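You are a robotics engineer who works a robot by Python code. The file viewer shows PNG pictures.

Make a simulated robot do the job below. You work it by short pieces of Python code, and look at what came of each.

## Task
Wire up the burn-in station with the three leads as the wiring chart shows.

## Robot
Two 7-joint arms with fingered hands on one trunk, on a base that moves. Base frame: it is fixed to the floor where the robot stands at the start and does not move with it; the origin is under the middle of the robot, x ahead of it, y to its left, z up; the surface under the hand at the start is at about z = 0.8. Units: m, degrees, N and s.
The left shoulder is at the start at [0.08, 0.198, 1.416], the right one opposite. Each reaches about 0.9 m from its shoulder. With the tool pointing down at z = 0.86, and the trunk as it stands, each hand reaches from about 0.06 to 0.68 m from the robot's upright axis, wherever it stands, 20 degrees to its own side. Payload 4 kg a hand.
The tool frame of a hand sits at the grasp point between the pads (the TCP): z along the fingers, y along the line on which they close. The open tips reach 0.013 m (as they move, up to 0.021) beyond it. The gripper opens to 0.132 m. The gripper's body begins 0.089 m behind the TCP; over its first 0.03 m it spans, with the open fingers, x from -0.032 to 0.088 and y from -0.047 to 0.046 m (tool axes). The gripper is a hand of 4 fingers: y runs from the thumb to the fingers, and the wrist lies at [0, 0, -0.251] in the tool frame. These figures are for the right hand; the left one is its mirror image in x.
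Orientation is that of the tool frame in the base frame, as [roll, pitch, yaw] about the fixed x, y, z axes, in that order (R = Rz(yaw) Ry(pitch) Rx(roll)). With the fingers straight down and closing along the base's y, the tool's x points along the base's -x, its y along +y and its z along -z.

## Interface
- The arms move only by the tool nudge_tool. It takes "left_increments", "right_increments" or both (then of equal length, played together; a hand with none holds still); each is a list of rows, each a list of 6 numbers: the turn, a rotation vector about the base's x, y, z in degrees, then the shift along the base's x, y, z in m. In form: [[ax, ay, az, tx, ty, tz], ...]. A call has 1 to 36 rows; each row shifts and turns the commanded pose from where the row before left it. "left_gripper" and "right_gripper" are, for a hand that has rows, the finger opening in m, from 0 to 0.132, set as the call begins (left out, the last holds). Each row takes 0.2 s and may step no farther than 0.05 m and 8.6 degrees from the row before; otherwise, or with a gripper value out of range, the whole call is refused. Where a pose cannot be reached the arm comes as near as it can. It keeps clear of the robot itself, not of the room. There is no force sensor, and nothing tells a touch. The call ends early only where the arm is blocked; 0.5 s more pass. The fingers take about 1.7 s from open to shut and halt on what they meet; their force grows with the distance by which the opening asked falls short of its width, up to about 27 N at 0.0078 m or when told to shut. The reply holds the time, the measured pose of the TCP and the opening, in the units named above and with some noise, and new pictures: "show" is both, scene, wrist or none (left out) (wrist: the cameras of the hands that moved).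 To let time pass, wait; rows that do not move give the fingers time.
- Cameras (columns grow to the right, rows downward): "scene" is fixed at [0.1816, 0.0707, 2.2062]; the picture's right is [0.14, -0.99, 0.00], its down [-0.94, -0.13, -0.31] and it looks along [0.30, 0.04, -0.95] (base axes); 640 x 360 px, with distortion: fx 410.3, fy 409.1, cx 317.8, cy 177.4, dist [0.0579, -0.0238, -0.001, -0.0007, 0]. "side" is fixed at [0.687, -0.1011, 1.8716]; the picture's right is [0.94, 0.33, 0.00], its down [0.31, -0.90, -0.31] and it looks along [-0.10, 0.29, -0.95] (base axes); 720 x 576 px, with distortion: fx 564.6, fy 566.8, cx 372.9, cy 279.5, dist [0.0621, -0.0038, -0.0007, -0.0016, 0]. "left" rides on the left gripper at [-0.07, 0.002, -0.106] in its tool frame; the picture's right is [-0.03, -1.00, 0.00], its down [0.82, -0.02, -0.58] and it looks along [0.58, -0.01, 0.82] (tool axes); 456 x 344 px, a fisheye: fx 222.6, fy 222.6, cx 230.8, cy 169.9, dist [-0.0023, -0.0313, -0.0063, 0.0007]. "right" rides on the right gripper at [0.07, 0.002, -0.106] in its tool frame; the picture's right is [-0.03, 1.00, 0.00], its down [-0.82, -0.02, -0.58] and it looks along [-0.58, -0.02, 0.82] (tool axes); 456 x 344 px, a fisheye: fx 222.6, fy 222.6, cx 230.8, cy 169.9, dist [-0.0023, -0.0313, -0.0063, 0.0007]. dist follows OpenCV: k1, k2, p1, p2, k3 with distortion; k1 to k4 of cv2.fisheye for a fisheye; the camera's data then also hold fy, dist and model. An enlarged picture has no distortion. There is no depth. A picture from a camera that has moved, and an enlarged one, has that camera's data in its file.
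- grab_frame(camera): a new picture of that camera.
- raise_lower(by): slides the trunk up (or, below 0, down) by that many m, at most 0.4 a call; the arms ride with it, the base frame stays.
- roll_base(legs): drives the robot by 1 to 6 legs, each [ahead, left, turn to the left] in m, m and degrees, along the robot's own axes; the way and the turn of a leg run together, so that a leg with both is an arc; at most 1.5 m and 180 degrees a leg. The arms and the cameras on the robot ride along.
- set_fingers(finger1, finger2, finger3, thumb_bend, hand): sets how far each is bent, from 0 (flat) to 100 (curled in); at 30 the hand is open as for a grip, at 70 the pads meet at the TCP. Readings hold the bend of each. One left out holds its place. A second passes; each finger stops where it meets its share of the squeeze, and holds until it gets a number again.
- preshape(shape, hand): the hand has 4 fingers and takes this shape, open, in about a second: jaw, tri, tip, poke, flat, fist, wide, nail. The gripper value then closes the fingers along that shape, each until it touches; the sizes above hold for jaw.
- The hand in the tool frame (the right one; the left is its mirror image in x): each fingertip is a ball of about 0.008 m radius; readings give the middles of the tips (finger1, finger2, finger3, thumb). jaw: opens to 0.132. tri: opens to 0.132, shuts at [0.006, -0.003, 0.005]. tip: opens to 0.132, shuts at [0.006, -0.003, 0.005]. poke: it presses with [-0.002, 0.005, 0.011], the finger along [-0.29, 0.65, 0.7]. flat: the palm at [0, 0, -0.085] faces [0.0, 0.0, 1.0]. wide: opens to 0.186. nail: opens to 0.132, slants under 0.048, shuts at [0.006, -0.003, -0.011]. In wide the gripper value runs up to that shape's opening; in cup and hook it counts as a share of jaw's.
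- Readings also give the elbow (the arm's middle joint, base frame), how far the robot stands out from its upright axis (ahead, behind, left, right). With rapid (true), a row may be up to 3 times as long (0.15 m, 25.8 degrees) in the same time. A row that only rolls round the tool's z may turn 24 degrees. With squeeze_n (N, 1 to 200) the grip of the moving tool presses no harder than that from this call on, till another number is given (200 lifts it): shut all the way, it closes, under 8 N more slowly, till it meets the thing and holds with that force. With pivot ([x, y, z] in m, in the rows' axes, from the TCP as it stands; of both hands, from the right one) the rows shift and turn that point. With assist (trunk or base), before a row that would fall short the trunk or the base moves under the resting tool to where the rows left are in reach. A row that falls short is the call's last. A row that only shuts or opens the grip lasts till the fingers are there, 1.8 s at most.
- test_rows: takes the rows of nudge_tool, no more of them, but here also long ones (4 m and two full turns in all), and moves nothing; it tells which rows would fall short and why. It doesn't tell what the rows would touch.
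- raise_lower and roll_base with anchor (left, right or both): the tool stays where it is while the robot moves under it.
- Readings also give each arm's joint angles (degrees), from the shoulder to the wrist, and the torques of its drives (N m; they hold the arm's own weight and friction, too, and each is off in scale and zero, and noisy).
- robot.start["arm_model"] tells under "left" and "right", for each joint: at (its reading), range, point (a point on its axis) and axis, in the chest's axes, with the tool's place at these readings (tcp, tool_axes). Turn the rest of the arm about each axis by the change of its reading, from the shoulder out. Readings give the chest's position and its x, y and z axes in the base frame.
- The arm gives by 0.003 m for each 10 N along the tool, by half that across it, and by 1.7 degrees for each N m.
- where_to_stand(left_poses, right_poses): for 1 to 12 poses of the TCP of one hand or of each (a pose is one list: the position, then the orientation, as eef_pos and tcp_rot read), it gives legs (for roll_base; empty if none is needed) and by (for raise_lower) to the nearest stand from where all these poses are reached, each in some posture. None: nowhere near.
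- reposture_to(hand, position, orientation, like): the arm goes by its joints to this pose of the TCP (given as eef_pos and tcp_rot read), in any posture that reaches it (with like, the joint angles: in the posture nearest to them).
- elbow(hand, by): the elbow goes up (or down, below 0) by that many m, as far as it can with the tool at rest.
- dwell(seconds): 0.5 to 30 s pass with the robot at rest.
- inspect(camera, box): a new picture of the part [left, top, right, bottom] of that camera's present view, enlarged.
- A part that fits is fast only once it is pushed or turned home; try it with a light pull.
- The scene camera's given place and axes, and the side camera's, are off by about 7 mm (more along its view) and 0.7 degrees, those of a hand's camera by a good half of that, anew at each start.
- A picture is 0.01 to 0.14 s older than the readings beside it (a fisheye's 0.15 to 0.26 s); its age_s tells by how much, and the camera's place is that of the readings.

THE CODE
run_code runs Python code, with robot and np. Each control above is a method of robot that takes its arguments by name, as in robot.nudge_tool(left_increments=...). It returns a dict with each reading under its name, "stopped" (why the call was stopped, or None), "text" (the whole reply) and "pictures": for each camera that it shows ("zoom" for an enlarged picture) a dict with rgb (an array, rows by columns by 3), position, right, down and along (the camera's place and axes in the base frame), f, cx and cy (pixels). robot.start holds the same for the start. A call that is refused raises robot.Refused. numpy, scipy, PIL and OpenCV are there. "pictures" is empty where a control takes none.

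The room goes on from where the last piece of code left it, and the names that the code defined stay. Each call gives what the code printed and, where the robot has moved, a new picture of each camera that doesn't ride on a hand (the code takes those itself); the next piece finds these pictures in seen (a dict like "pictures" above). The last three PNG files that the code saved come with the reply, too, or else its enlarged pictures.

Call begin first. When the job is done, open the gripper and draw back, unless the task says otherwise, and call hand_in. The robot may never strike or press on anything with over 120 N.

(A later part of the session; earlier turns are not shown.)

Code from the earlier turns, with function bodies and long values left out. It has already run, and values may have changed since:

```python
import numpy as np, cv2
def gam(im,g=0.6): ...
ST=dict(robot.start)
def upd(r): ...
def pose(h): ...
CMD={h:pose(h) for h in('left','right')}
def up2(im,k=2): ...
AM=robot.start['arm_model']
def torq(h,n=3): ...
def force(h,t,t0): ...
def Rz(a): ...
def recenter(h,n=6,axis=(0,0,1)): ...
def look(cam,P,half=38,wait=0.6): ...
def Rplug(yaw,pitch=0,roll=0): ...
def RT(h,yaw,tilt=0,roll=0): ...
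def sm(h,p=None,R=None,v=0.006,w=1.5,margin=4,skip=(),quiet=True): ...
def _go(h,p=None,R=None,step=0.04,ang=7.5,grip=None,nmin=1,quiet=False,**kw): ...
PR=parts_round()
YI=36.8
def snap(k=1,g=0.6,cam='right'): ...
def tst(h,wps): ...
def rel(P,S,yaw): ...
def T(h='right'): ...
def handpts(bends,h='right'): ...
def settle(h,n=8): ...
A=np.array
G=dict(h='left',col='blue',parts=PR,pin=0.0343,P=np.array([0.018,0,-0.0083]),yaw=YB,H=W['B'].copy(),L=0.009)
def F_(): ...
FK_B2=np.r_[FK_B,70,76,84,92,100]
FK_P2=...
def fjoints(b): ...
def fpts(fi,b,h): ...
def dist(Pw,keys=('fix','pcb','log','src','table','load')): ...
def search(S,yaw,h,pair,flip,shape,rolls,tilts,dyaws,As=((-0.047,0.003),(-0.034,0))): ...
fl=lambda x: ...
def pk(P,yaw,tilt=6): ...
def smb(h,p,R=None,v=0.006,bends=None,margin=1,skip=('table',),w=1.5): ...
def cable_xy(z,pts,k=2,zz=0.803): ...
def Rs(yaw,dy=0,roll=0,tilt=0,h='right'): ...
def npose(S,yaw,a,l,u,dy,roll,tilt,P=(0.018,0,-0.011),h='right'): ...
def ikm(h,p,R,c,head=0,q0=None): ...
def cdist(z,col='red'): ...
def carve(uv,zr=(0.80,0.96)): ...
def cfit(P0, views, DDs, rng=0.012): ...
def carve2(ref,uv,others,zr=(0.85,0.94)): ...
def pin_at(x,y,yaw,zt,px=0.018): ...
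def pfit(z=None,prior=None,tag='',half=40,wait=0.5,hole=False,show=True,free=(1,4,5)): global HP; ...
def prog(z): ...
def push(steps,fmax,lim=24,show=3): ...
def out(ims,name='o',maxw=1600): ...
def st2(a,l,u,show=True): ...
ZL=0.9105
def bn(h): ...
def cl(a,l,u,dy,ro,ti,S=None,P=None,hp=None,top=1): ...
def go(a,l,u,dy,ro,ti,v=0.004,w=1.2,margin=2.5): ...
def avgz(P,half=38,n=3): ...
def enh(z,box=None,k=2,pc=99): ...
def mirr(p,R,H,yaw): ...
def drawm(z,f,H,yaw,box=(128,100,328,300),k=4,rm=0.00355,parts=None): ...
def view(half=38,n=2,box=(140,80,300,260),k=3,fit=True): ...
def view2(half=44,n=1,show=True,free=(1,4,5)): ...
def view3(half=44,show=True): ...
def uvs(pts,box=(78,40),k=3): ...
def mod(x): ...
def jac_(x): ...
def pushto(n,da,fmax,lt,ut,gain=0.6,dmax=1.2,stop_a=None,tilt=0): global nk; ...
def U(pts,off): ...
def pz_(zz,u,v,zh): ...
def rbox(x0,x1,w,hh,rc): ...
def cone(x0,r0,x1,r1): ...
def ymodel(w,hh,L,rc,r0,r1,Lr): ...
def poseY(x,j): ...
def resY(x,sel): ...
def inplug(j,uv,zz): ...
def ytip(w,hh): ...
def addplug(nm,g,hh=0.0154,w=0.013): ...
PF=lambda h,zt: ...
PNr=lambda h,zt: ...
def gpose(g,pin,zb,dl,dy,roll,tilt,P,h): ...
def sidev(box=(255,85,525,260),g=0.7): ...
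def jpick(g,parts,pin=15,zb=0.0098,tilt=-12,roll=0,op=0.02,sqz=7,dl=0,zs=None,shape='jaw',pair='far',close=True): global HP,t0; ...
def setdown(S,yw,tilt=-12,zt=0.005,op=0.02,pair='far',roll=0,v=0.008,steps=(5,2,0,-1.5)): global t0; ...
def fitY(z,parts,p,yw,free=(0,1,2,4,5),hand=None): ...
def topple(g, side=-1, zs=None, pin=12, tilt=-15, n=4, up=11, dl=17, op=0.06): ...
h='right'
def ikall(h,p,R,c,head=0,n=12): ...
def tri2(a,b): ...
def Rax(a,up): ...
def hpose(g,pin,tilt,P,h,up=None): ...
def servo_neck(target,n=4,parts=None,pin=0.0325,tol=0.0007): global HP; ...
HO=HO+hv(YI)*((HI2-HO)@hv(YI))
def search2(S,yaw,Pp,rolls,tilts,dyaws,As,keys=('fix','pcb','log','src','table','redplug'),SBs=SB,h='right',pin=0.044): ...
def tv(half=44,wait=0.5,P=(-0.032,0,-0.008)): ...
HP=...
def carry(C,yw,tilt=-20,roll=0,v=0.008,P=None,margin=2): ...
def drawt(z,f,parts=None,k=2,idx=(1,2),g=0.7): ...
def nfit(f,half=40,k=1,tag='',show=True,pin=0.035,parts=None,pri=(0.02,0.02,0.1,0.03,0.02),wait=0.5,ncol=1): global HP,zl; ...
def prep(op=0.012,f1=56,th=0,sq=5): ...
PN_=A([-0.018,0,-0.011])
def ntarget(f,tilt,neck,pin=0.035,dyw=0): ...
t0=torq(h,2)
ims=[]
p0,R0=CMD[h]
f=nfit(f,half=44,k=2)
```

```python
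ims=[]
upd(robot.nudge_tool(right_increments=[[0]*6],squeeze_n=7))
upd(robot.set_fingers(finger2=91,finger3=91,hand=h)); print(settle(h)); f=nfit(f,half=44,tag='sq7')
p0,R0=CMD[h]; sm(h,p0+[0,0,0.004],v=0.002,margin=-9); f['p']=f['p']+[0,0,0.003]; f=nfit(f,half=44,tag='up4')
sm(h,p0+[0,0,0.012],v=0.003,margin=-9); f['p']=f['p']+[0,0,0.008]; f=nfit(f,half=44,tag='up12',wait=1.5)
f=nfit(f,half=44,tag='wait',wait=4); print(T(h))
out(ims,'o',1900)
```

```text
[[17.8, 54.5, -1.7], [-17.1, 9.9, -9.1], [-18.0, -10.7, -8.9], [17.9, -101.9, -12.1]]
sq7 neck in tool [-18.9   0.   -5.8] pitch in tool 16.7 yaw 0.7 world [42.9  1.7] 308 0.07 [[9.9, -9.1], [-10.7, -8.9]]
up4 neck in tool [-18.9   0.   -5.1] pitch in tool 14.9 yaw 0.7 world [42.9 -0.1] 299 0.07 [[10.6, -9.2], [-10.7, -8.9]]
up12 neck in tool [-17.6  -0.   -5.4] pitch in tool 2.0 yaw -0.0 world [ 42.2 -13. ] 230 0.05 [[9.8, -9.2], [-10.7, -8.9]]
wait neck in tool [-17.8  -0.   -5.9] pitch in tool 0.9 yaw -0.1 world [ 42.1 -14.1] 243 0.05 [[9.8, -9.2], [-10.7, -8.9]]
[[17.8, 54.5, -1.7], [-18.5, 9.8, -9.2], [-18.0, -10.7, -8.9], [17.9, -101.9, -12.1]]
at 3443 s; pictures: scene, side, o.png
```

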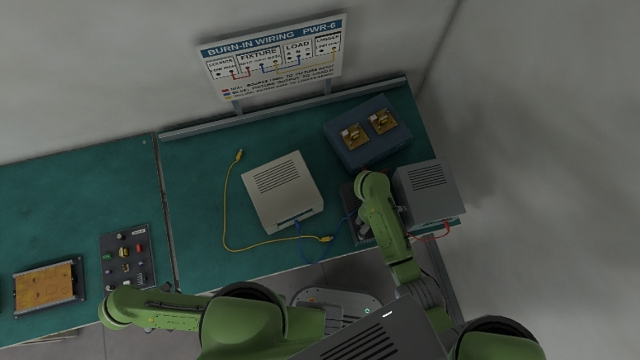

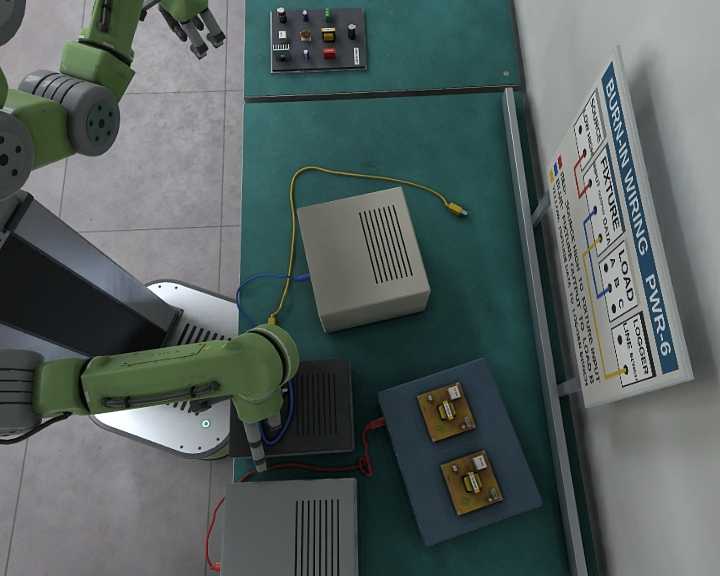

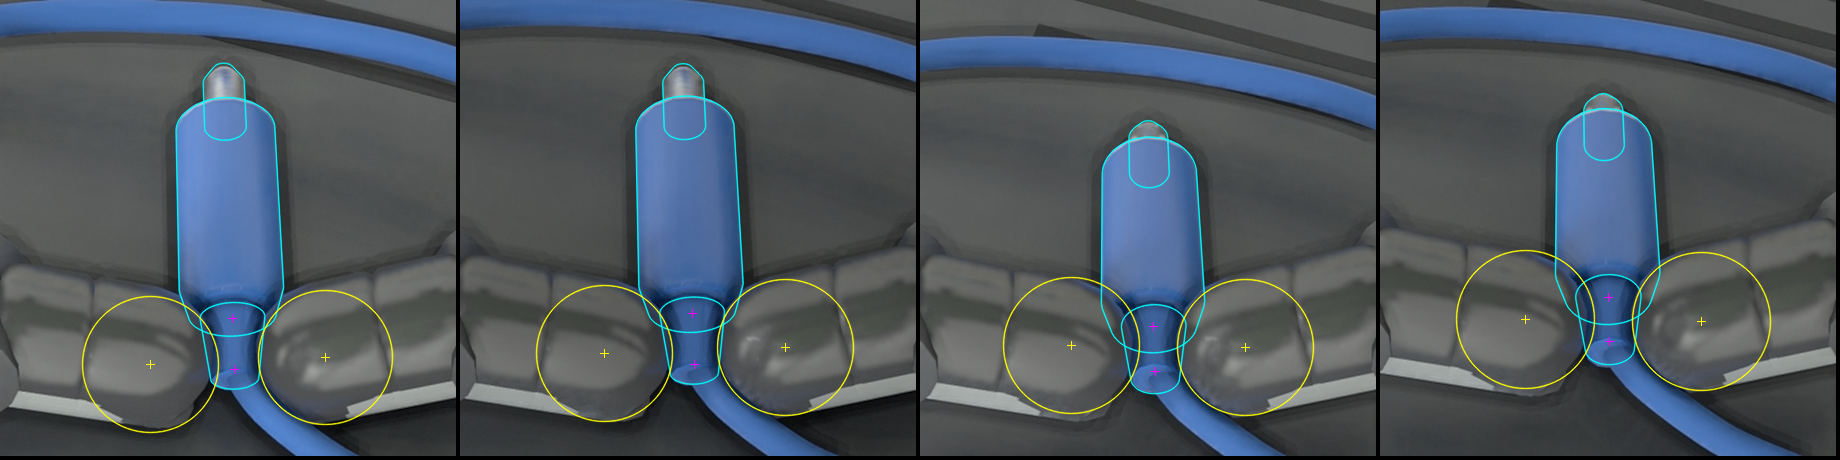

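```python
ims=[]
p1,R0=CMD[h]; sm(h,p1+[0,0,-0.0095],v=0.002,margin=-9); f['p']=f['p']; f['R']=Rplug(42.5); f=nfit(f,half=44,tag='down')
upd(robot.nudge_tool(right_increments=[[0]*6],squeeze_n=11))
upd(robot.set_fingers(finger2=96,finger3=96,hand=h)); print(settle(h)); f=nfit(f,half=44,tag='sq11')
p0,R0=CMD[h]
sm(h,p0+[0,0,0.010],v=0.003,margin=-9); f['p']=f['p']+[0,0,0.010]; f=nfit(f,half=44,tag='up10',wait=1.5)
f=nfit(f,half=44,tag='wait',wait=4); print(T(h))
out(ims,'o',1900)
```

```text
down neck in tool [-18.2  -0.1  -4.6] pitch in tool 24.2 yaw -0.3 world [41.9  9.2] 322 0.07 [[9.8, -9.2], [-10.7, -8.9]]
[[17.8, 54.5, -1.7], [-18.2, 9.0, -7.4], [-18.1, -10.3, -7.8], [17.9, -101.9, -12.1]]
sq11 neck in tool [-18.3  -0.1  -3.1] pitch in tool 26.6 yaw -0.1 world [42.2 11.6] 313 0.08 [[9.0, -7.4], [-10.3, -7.8]]
up10 neck in tool [-17.5  -0.2  -4.2] pitch in tool 13.6 yaw -0.4 world [41.8 -1.4] 271 0.1 [[9.0, -7.4], [-10.1, -6.7]]
wait neck in tool [-17.6  -0.2  -4.2] pitch in tool 13.6 yaw -0.4 world [41.8 -1.4] 275 0.1 [[9.0, -7.4], [-10.1, -6.7]]
[[17.8, 54.5, -1.7], [-18.2, 9.0, -7.4], [-18.4, -10.1, -6.7], [17.9, -101.9, -12.1]]
at 3456 s; pictures: scene, side, o.png
```

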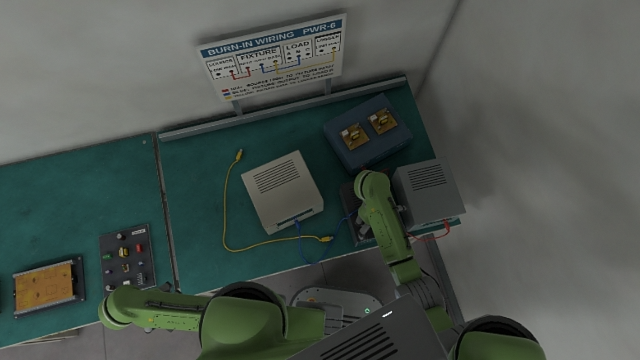

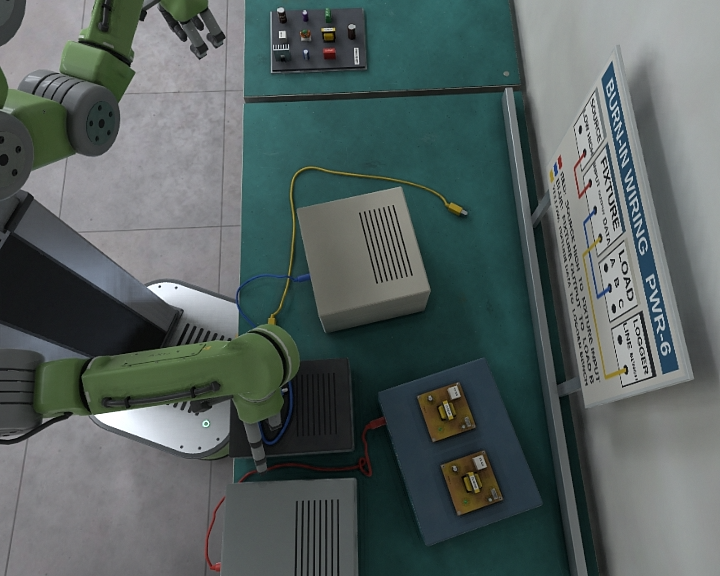

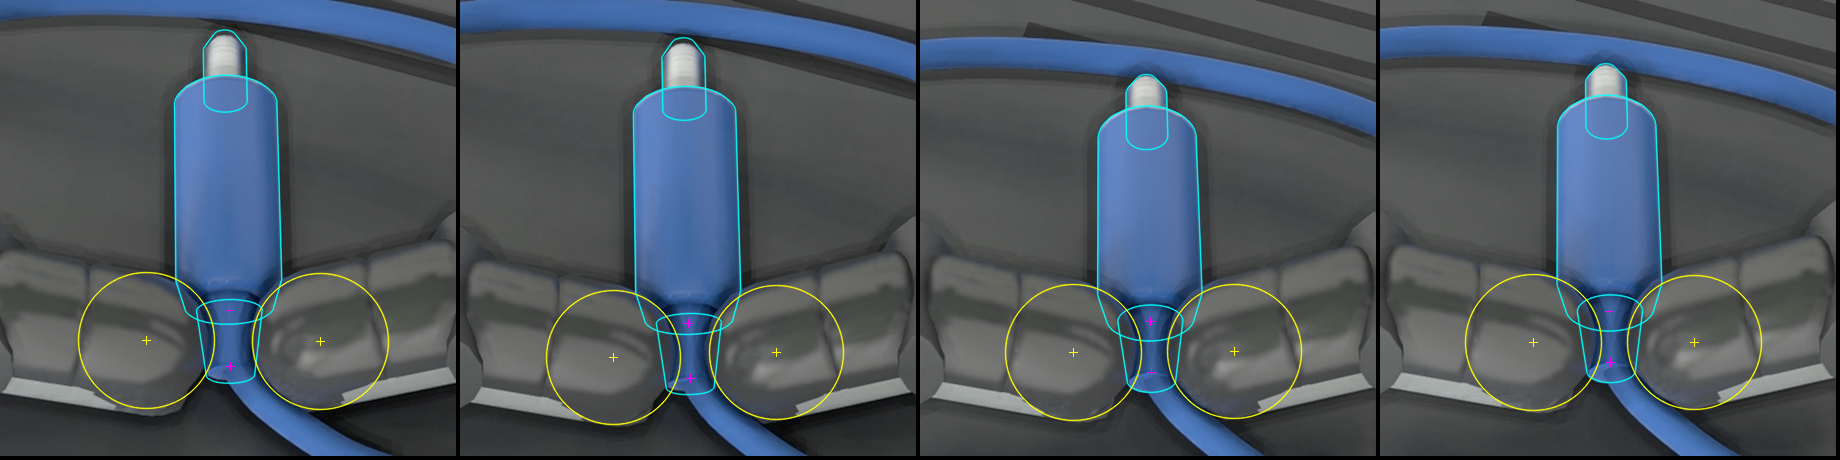

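```python
ims=[]
def held(): return dict(p=CMD[h][0]+CMD[h][1]@HP[0],R=CMD[h][1]@HP[1])
p0,R0=CMD[h]; sm(h,p0+[0,0,0.012],v=0.004,margin=-9); f=nfit(held(),half=44,tag='up22',wait=1.0)
upd(robot.set_fingers(finger1=57,hand=h)); print(settle(h,10),ST['right_bend']); f=nfit(held(),half=44,tag='f1')
p0,R0=CMD[h]; sm(h,p0+[0,0,0.015],v=0.004,margin=-9); f=nfit(held(),half=44,tag='up37',wait=2.0); print(T(h))
ims.append(snap(1,0.6,'right'))
out(ims,'o',1900)
```

```text
up22 neck in tool [-17.4  -0.2  -3.1] pitch in tool 15.2 yaw -0.4 world [41.9  0.2] 230 0.1 [[9.0, -7.4], [-10.1, -6.7]]
[[17.8, 47.9, 2.8], [-18.2, 9.0, -7.4], [-18.4, -10.1, -6.7], [17.9, -101.9, -12.1]] [46.0, 73.0, 73.0, 13.0]
f1 neck in tool [-20.8  -0.2  -4.9] pitch in tool 12.6 yaw -0.5 world [41.8 -2.4] 220 0.16 [[9.0, -7.4], [-10.1, -6.7]]
up37 neck in tool [-18.3  -0.3   0.2] pitch in tool 23.1 yaw -0.3 world [41.9  8.1] 232 0.12 [[9.0, -7.4], [-10.1, -6.7]]
[[17.8, 47.9, 2.8], [-18.2, 9.0, -7.4], [-18.4, -10.1, -6.7], [17.9, -101.9, -12.1]]
at 3467 s; pictures: scene, side, o.png
```

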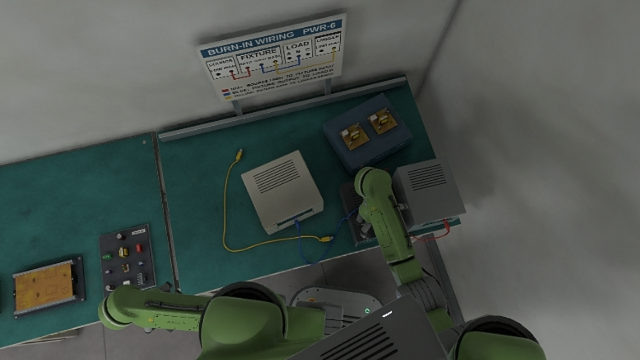

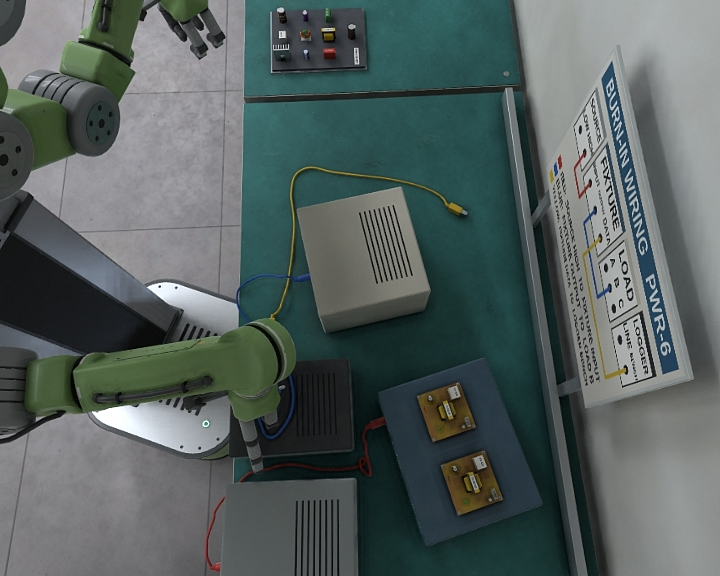

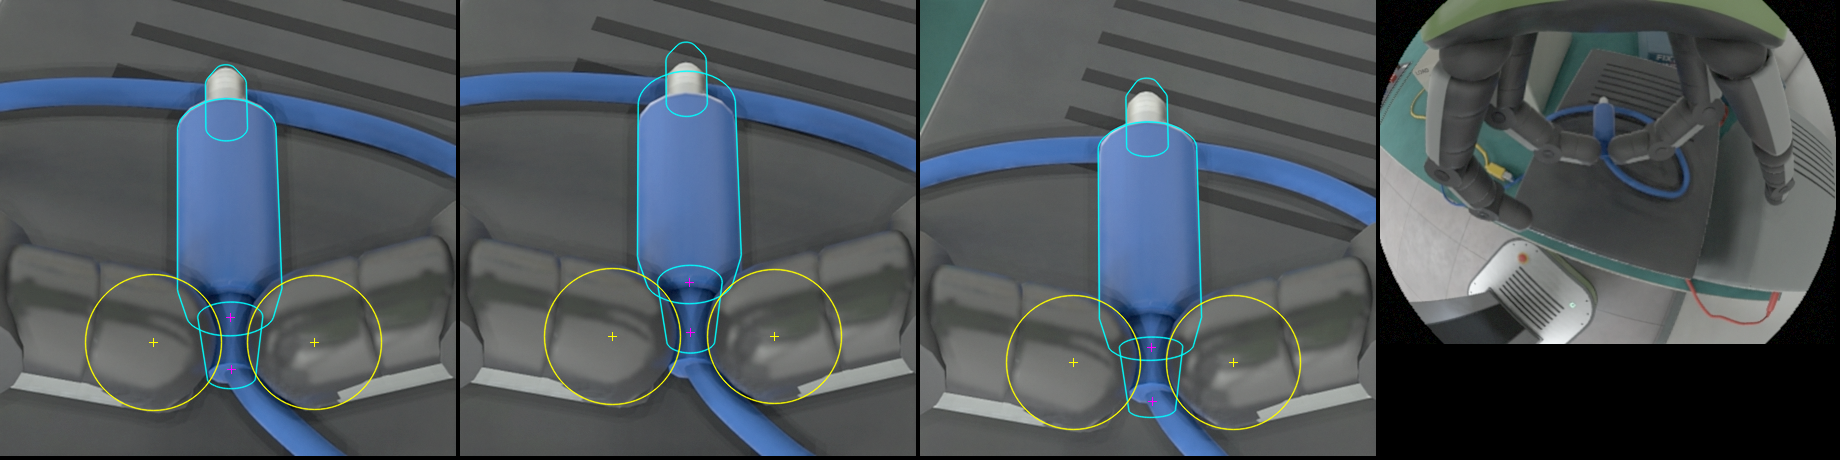

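```python
ims=[]
HP0=(A([-0.0176,-0.0002,-0.0042])+A([-np.cos(np.radians(13.6)),-0.007,-np.sin(np.radians(13.6))])*0.035, None)
def setHP(neck,pitch,yawt=0,pin=0.035):
    global HP
    Rt=(RT('right',0).T@Rplug(yawt,pitch)) if h=='right' else (RT('left',0).T@Rplug(yawt,pitch))
    HP=(A(neck)+Rt[:,0]*pin,Rt)
setHP((-0.0176,-0.0002,-0.0042),13.6,-0.4); print(HP[0],HP[1][:,0])
for i in range(6):
    upd(robot.set_fingers(finger1=57,hand=h)); upd(robot.dwell(seconds=0.7)); t=T(h); print(t,ST['right_bend'])
    if t[0][1]<32 or t[1][1]-t[2][1]>20.3: break
z=tv(44,0.5); fq=held(); ims.append(drawt(z,fq,k=2)); out(ims,'o',1900)
```

```text
[-0.0516 -0.0004 -0.0124] [-0.9719 -0.0068 -0.2351]
[[18.2, 34.2, 5.1], [-18.2, 9.0, -7.4], [-18.4, -10.1, -6.7], [17.9, -101.9, -12.1]] [54.0, 73.0, 73.0, 12.0]
[[17.8, 33.0, 5.3], [-18.2, 9.0, -7.4], [-18.4, -10.1, -6.7], [17.9, -101.9, -12.1]] [56.0, 73.0, 73.0, 12.0]
[[17.8, 33.0, 5.3], [-18.2, 9.0, -7.4], [-18.4, -10.1, -6.7], [17.9, -101.9, -12.1]] [56.0, 73.0, 73.0, 12.0]
[[17.8, 33.0, 5.3], [-18.2, 9.0, -7.4], [-18.4, -10.1, -6.7], [17.9, -101.9, -12.1]] [56.0, 73.0, 73.0, 12.0]
[[17.8, 33.0, 5.3], [-18.2, 9.0, -7.4], [-18.4, -10.1, -6.7], [17.9, -101.9, -12.1]] [56.0, 73.0, 73.0, 12.0]
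[[17.8, 33.0, 5.3], [-18.2, 9.0, -7.4], [-18.4, -10.1, -6.7], [17.9, -101.9, -12.1]] [56.0, 73.0, 73.0, 12.0]
at 3477 s; pictures: scene, side, o.png
```

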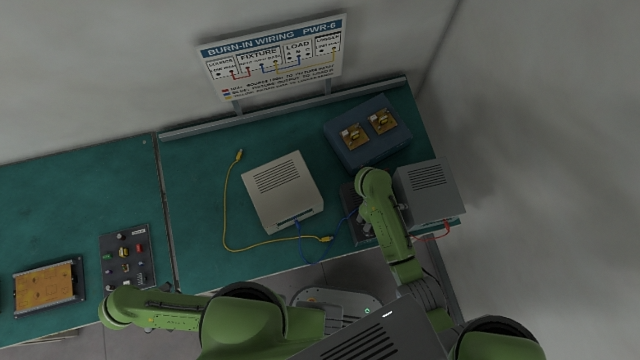

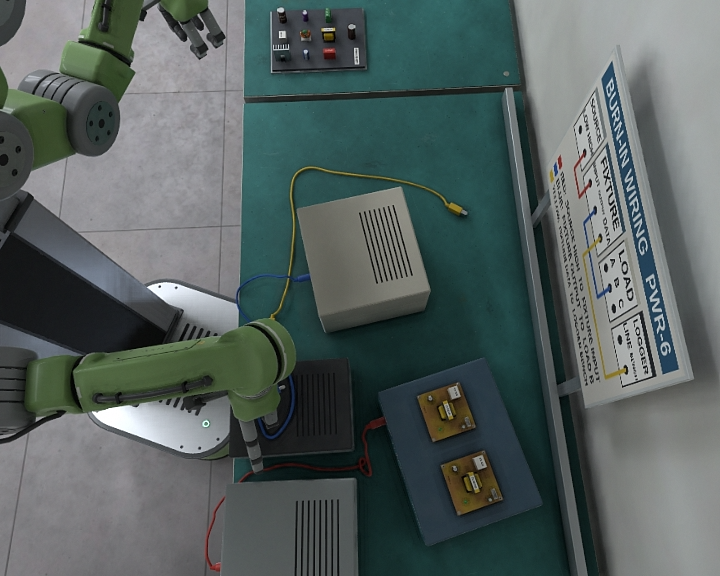

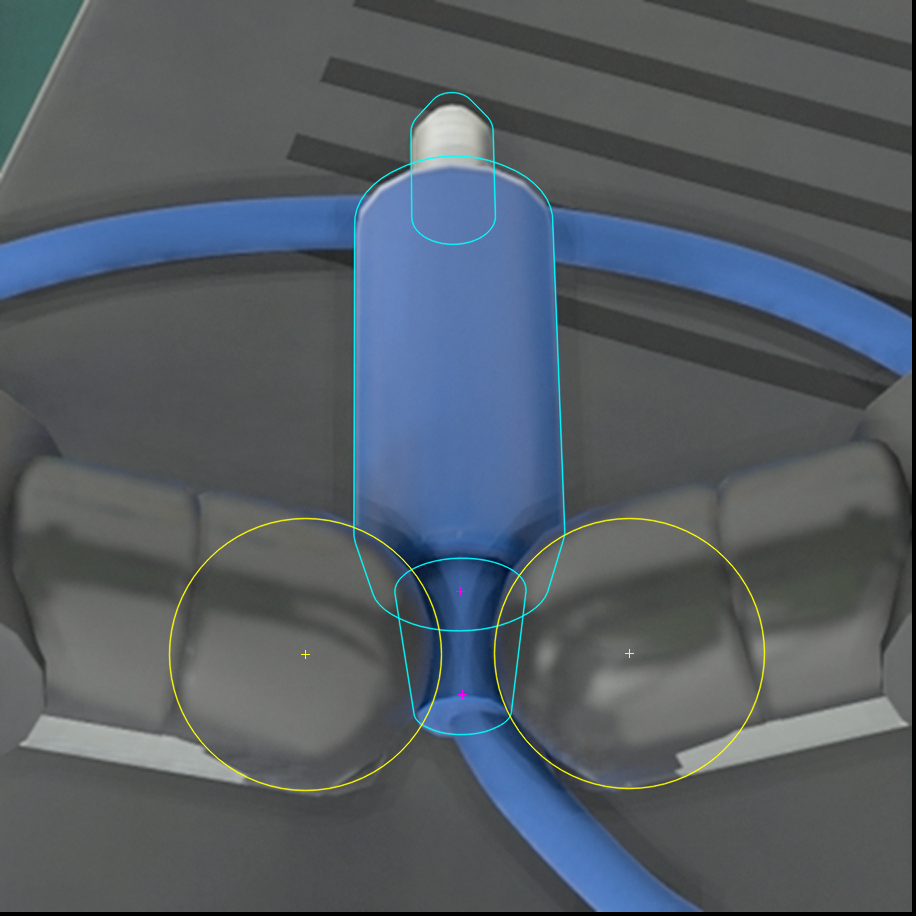

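```python
_fj=fjoints
def fjoints(b):
    if isinstance(b,tuple) and len(b)==3:
        y,zz=b[1],b[2]; t=np.array([y,zz]); an=np.radians(np.interp(zz,[-0.011,0.005],[69,46])); d=t+0.0223*A([np.sin(an),-np.cos(an)]); B=np.array([0.031,-0.088]); v=d-B; L=np.linalg.norm(v); a=(0.0466**2-0.0337**2+L*L)/(2*L); hh=np.sqrt(max(0,0.0466**2-a*a)); u=v/L
        return [B,B+u*a+np.array([u[1],-u[0]])*hh,d,t]
    return _fj(b)
hpI=handpts([55.5,('n',0.009,-0.0074),('n',0.010,-0.007),0],h)
G.update(H=HO.copy(),P=A([-0.0176,-0.0002,-0.0042]),pin=0.035,yaw=YI,h='right',col='blue',parts=PR,L=0.009)
res=[]
for dy in (-8,-6,-4,-2,0,2):
    for ro in (12,14,16,18,20,22):
        for ti in (-16,-14,-12,-10):
            cs=[cl(a,(-a-35+9)*0+44*np.sin(np.radians(dy))*(1 if a<-40 else 0),0,dy,ro,ti,S=HO,P=G['P']) for a in (-48,-44,-33)]
            res.append((min(cs),dy,ro,ti,cs))
res.sort(key=lambda q:-q[0][0])
for r_ in res[:10]: print(r_)
for ti in (-14,-12):
    print([r_ for r_ in res if r_[3]==ti][:3])
```

```text
((5.4, 'src', 'f1.0'), -2, 16, -16, [(5.4, 'src', 'f1.0'), (5.8, 'log', 'f1.1'), (6.8, 'log', 'f1.1')])
((5.0, 'log', 'f1.1'), -4, 20, -16, [(5.3, 'src', 'f1.0'), (5.0, 'log', 'f1.1'), (8.3, 'log', 'f1.1')])
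((5.0, 'log', 'f1.0'), 0, 12, -16, [(5.4, 'log', 'f1.0'), (5.0, 'log', 'f1.0'), (5.7, 'log', 'f1.1')])
((4.7, 'log', 'f1.1'), -2, 14, -16, [(4.8, 'log', 'f1.0'), (4.7, 'log', 'f1.1'), (5.9, 'log', 'f1.1')])
((4.7, 'src', 'f1.0'), 0, 14, -16, [(4.7, 'src', 'f1.0'), (7.0, 'log', 'f1.0'), (6.6, 'log', 'f1.1')])
((4.4, 'log', 'f1.0'), -2, 14, -14, [(4.4, 'src', 'f1.0'), (4.4, 'log', 'f1.0'), (5.5, 'log', 'f1.1')])
((4.4, 'src', 'f1.0'), -2, 18, -16, [(4.4, 'src', 'f1.0'), (6.8, 'log', 'f1.1'), (7.7, 'fix', 'f3.0')])
((4.2, 'src', 'f1.0'), -4, 22, -16, [(4.2, 'src', 'f1.0'), (6.1, 'log', 'f1.1'), (8.0, 'fix', 'f3.0')])
((4.2, 'src', 'f1.0'), 2, 12, -16, [(4.2, 'src', 'f1.0'), (7.4, 'log', 'f1.0'), (6.5, 'fix', 'f3.0')])
((4.0, 'log', 'f1.1'), -4, 18, -16, [(5.0, 'log', 'f1.1'), (4.0, 'log', 'f1.1'), (7.3, 'log', 'f1.1')])
[((4.4, 'log', 'f1.0'), -2, 14, -14, [(4.4, 'src', 'f1.0'), (4.4, 'log', 'f1.0'), (5.5, 'log', 'f1.1')]), ((3.8, 'log', 'f1.1'), -4, 18, -14, [(3.8, 'src', 'f1.0'), (3.8, 'log', 'f1.1'), (6.8, 'log', 'f1.1')]), ((3.7, 'src', 'f1.0'), 0, 12, -14, [(3.7, 'src', 'f1.0'), (4.9, 'log', 'f1.0'), (5.3, 'log', 'f1.1')])]
[((2.6, 'log', 'f1.1'), -4, 16, -12, [(2.6, 'src', 'f1.0'), (2.6, 'log', 'f1.1'), (5.3, 'log', 'f1.1')]), ((2.3, 'log', 'f1.0'), -2, 12, -12, [(3.1, 'log', 'f1.0'), (2.3, 'log', 'f1.0'), (4.2, 'log', 'f1.1')]), ((1.9, 'src', 'f1.0'), -2, 14, -12, [(1.9, 'src', 'f1.0'), (4.1, 'log', 'f1.0'), (5.0, 'log', 'f1.1')])]
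at 3477 s; pictures: none, as the robot has not moved
```

```python
res=[]
for f1 in (53,55.5,58,60,62):
  hp=handpts([f1,('n',0.009,-0.0074),('n',0.010,-0.007),0],h)
  for dy in (-5,-3,-1,1):
    for ro in (11,13,15,17,19):
        for ti in (-17,-15):
            cs=[cl(a,44*np.sin(np.radians(dy))*(1 if a<-40 else 0),0,dy,ro,ti,S=HO,P=G['P'],hp=hp) for a in (-47,-44,-33)]
            res.append((min(cs),f1,dy,ro,ti,[c[0] for c in cs]))
res.sort(key=lambda q:-q[0][0])
for ti in (-17,-15):
    for r_ in [r_ for r_ in res if r_[4]==ti][:6]: print(r_)
for u in (0,10,20,30,45,60,80,100,125):
    best=max((cl(a,l,u,-2,16,-16,S=HO,P=G['P']),a,l) for a in (-47,-50,-54) for l in range(-12,13,2)); print(u,best,cl(-47,-1.5,u,-2,16,-16,S=HO,P=G['P']))
print(rel(CMD[h][0]+CMD[h][1]@G['P'],HO,YI))
```

```text
((8.0, 'log', 'f1.1'), 60, -5, 19, -17, [8.4, 8.0, 8.2])
((7.5, 'fix', 'f3.0'), 58, -3, 17, -17, [7.7, 7.5, 7.5])
((7.1, 'src', 'f1.2'), 60, -3, 17, -17, [7.1, 7.9, 7.5])
((7.0, 'fix', 'f3.0'), 58, -1, 15, -17, [7.0, 8.0, 7.0])
((6.8, 'log', 'f1.1'), 55.5, -1, 15, -17, [6.9, 6.8, 6.9])
((6.8, 'src', 'f1.2'), 62, -5, 17, -17, [6.8, 7.6, 7.4])
((6.7, 'log', 'f1.0'), 62, -5, 17, -15, [6.7, 7.0, 7.7])
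((6.3, 'log', 'f1.0'), 60, -3, 15, -15, [6.3, 6.3, 9.5])
((6.1, 'src', 'f1.0'), 60, -5, 19, -15, [6.1, 7.7, 10.5])
((5.9, 'log', 'f1.0'), 60, -5, 17, -15, [5.9, 6.3, 10.7])
((5.9, 'src', 'f1.0'), 62, -5, 19, -15, [5.9, 7.7, 7.5])
((5.8, 'log', 'f1.0'), 58, -1, 13, -15, [6.0, 5.8, 8.2])
0 ((6.2, 'log', 'f1.1'), -47, -2) (6.3, 'src', 'f1.0')
10 ((6.4, 'src', 'f1.0'), -47, 0) (6.6, 'log', 'f1.1')
20 ((8.1, 'log', 'f1.1'), -47, 0) (6.6, 'log', 'f1.1')
30 ((9.6, 'src', 'f1.2'), -47, 2) (6.6, 'log', 'f1.1')
45 ((10.7, 'src', 'f1.2'), -50, 0) (9.2, 'log', 'f1.1')
60 ((13.5, 'src', 'f1.2'), -47, -2) (13.0, 'src', 'f1.2')
80 ((15.0, 'src', 'f4.2'), -47, -4) (13.3, 'src', 'f1.2')
100 ((18.4, 'src', 'f1.2'), -47, 8) (15.8, 'src', 'f4.2')
125 ((30.7, 'src', 'f4.2'), -47, 12) (28.2, 'src', 'f4.2')
[-183.8  -169.18  106.69]
at 3477 s; pictures: none, as the robot has not moved
```

```python
ims=[]
for i in range(3):
    upd(robot.set_fingers(finger1=61,hand=h)); upd(robot.dwell(seconds=0.7)); t=T(h); print(t,ST['right_bend'])
    if t[0][1]<25: break
b1=float(np.interp(-T(h)[0][1]*0.001,-FK_P2[:,2,0],FK_B2)); print(b1)
hpI=handpts([b1,('n',0.009,-0.0074),('n',0.010,-0.007),0],h)
print(go(-170,-150,130,2,5,-15,v=0.006)); ims.append(snap(1,0.6,'right'))
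print(go(-110,-85,130,-4,12,-15.5,v=0.006)); ims.append(snap(1,0.6,'right')); z=tv(44,0.5); ims.append(drawt(z,held(),k=1)); print(T(h),ST['right_joint angles'])
out(ims,'o',1900)
```

```text
[[17.4, 22.9, 4.6], [-18.2, 9.0, -7.4], [-18.4, -10.1, -6.7], [17.9, -101.9, -12.1]] [61.0, 73.0, 73.0, 12.0]
60.313559322033896
(33.0, 'src', 'f4.2')
(31.4, 'src', 'f4.2')
[[17.4, 22.9, 4.6], [-18.2, 9.0, -7.4], [-18.4, -10.1, -6.7], [17.9, -101.9, -12.1]] [-12.6, 17.8, 46.4, 28.7, 126.5, 146.4, 10.2]
at 3486 s; pictures: scene, side, o.png
```

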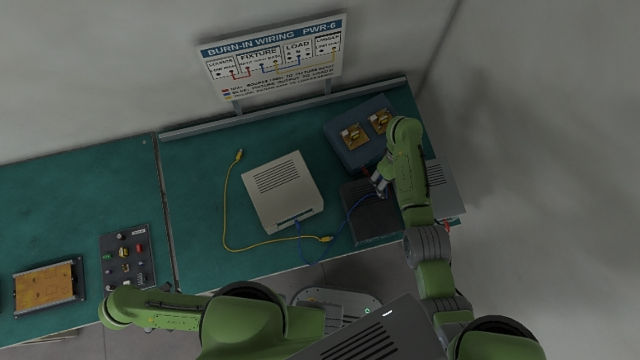

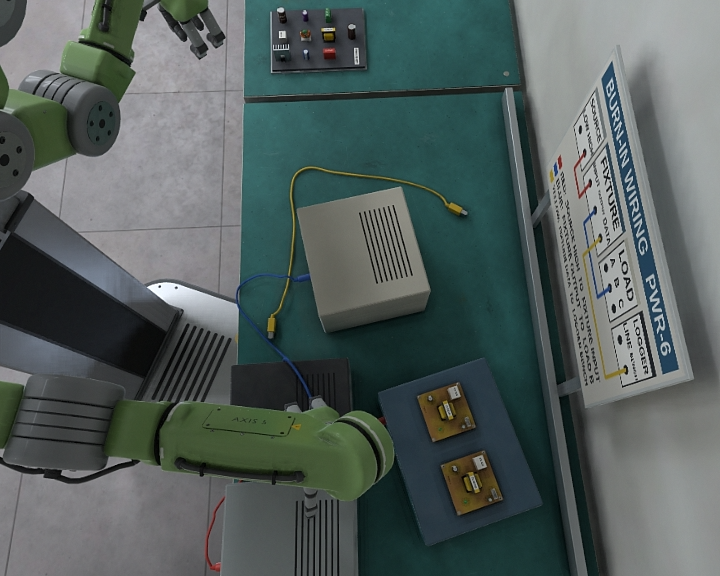

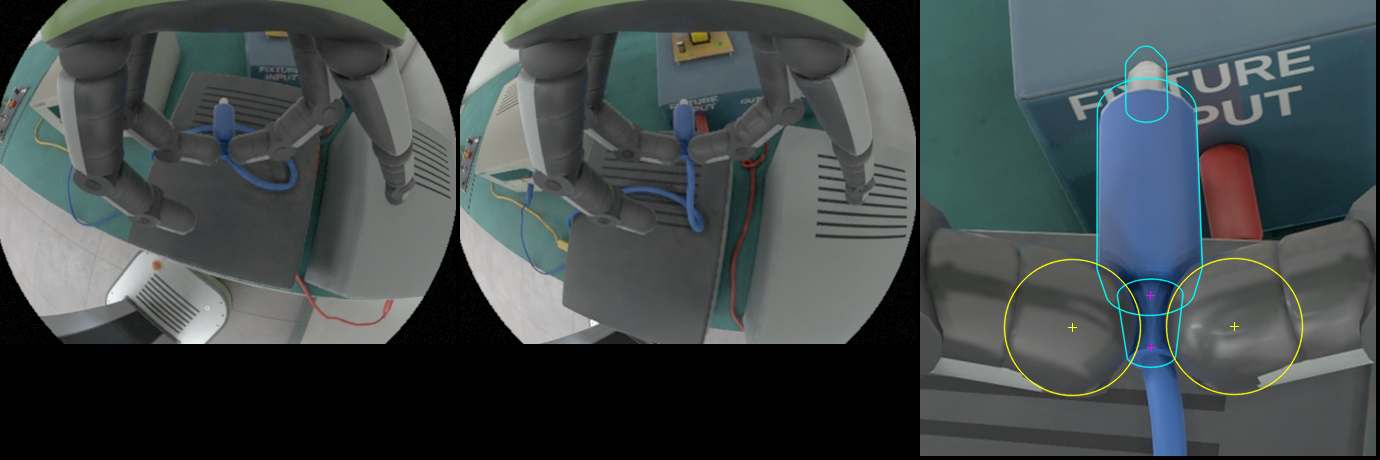

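```python
ims=[]
G['P']=A([-0.0176,-0.0002,-0.0042])
for i in range(2):
    z,f=pfit(None,tag='p',half=40,wait=0.5 if i==0 else 4,show=False); a=HP[1][:,0]; print('pitch in tool %.1f'%np.degrees(-np.arcsin(a[2]))); ims.append(drawt(z,f,k=2))
out(ims,'o',1900)
```

```text
p tip [-66.37 -82.4  124.93] pitch -6.6 dyaw -3.4 n 282 0.14 
pitch in tool 9.7
p tip [-66.38 -82.38 124.9 ] pitch -6.7 dyaw -3.4 n 289 0.16 
pitch in tool 9.7
at 3490 s; pictures: scene, side, o.png
```

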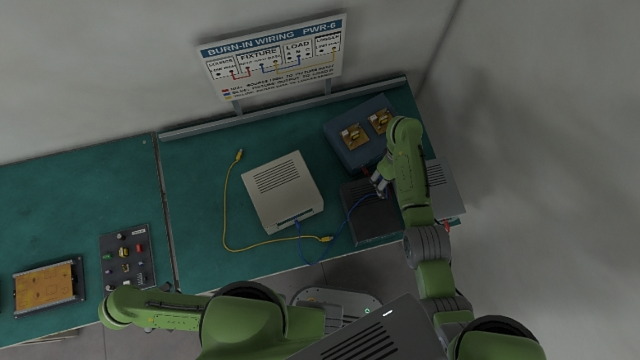

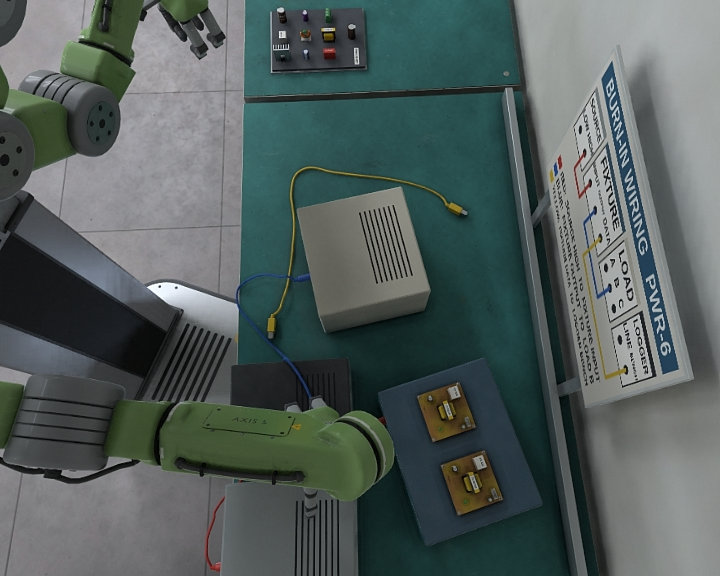

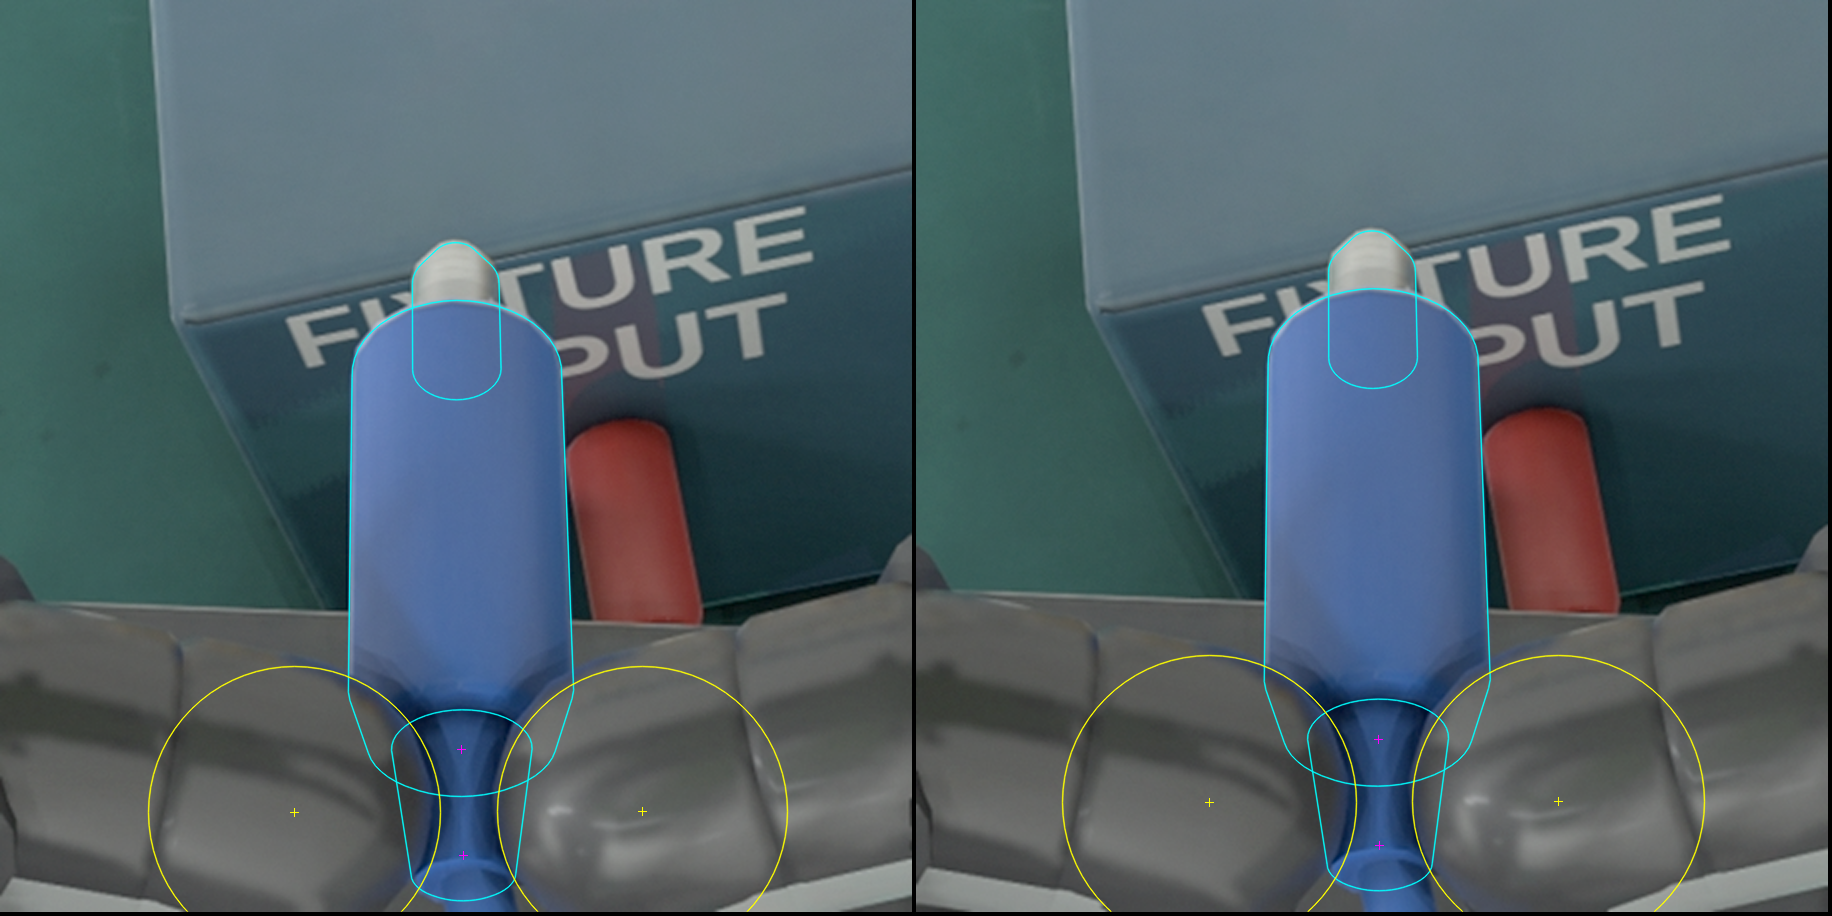

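```python
ims=[]
uL=(ZL-HO[2])*1000; print(uL)
print(go(-125,-92,uL+35,-2,0,-16,v=0.006)); print(go(-125,-92,uL+22,-2,0,-25,v=0.004)); recenter(h,2); t0=torq(h,2)
for u in (17,13,11,9.8):
    print(go(-125,-92,uL+u,-2,0,-25,v=0.002,margin=0.5),end=' '); z,f=pfit(None,tag=str(u),half=40,show=False); a=HP[1][:,0]; pt=np.degrees(-np.arcsin(a[2])); print('pitch in tool %.1f'%pt,F_(),T(h)[1:3])
    if pt>19: break
ims.append(drawt(z,f,k=1)); ims.append(snap(1,0.6,'right')); out(ims,'o',1900)
```

```text
65.69999999999997
(23.6, 'src', 'f4.2')
(15.4, 'src', 'f4.2')
recenter [ 2.  -1.5 -2. ] [-0.06  0.08 -0.2 ] sd [0.3 0.  0.3]
(10.4, 'src', 'f4.2') 17 tip [ -88.7  -100.18   79.79] pitch -3.9 dyaw 32.5 n 69 0.25 
pitch in tool 16.6 [ 0.47  0.15 -0.83] [[-17.7, 7.0, -9.0], [-17.9, -8.4, -8.2]]
(6.4, 'src', 'f4.2') 13 tip [ -88.55 -116.07   73.37] pitch -7.1 dyaw 32.1 n 82 0.25 
pitch in tool 13.7 [ 0.39  0.1  -0.4 ] [[-17.7, 7.0, -9.0], [-17.9, -8.4, -8.2]]
(4.4, 'src', 'f4.2') 11 tip [ -91.66 -119.34   83.  ] pitch 8.5 dyaw 42.6 n 100 0.27 
pitch in tool 25.5 [ 0.32 -0.09 -0.34] [[-17.7, 7.0, -9.0], [-17.9, -8.4, -8.2]]
at 3507 s; pictures: scene, side, o.png
```

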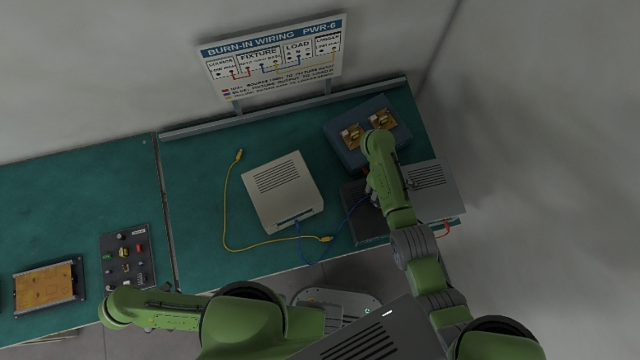

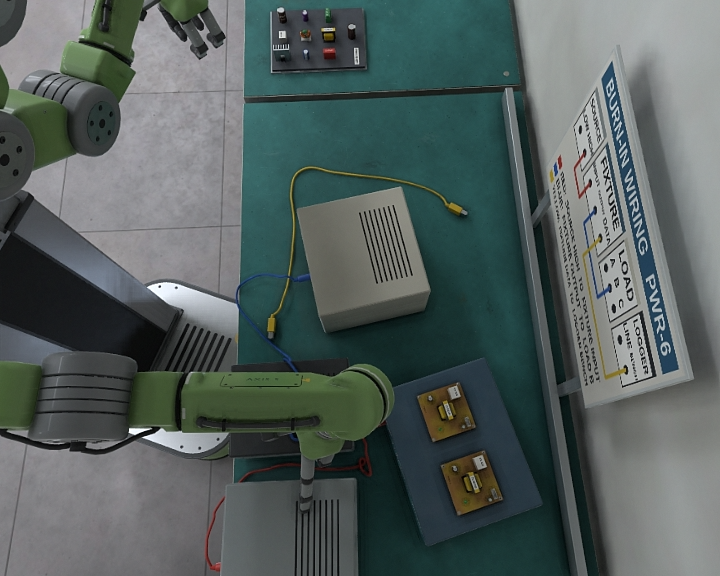

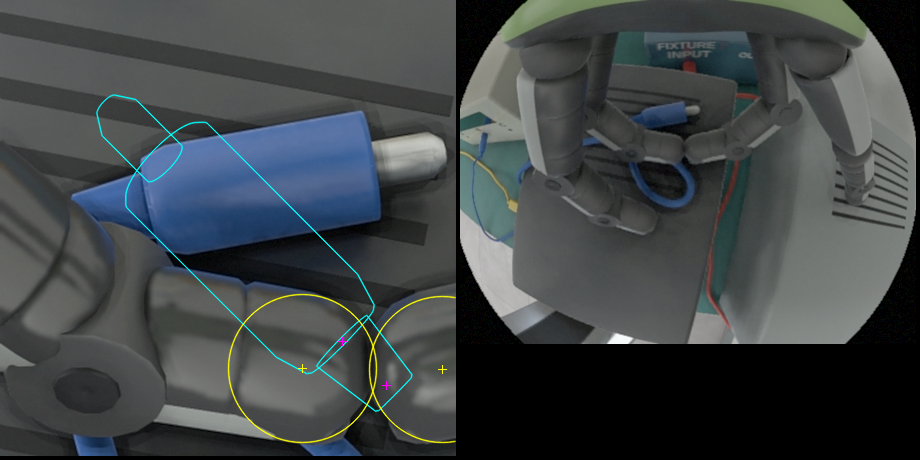

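```python
ims=[]
print(go(-125,-92,uL+50,-2,0,-15,v=0.008))
upd(robot.preshape(shape='nail',hand=h)); upd(robot.nudge_tool(right_increments=[[0]*6],right_gripper=0.024,squeeze_n=200)); settle(h)
z=look(h,A([0.585,-0.045,ZL]),64,0.5); ims.append(up2(gam(z['rgb'],0.7)[::-1,::-1],2)); ims.append(snap(1,0.6,'right')); out(ims,'o',1900)
print(AM[h]['range'],ST['right_joint angles'])
for yw in (-10,-25,-45):
    R=Rs(yw,0,0,-14,h); print(yw,tst(h,[(A([0.575,-0.04,ZL+0.03])-R@PN_,R)]))
```

```text
(6.8, 'src', 'f4.2')
[[-107.0, 107.0], [-66.0, 124.0], [-26.0, 95.0], [2.0, 147.0], [-164.0, 164.0], [-164.0, 164.0], [-172.0, 172.0]] [-18.5, 5.7, 53.4, 36.6, 119.9, 141.9, 16.7]
-10 every row is in reach
-25 every row is in reach
-45 every row is in reach
at 3515 s; pictures: scene, side, o.png
```

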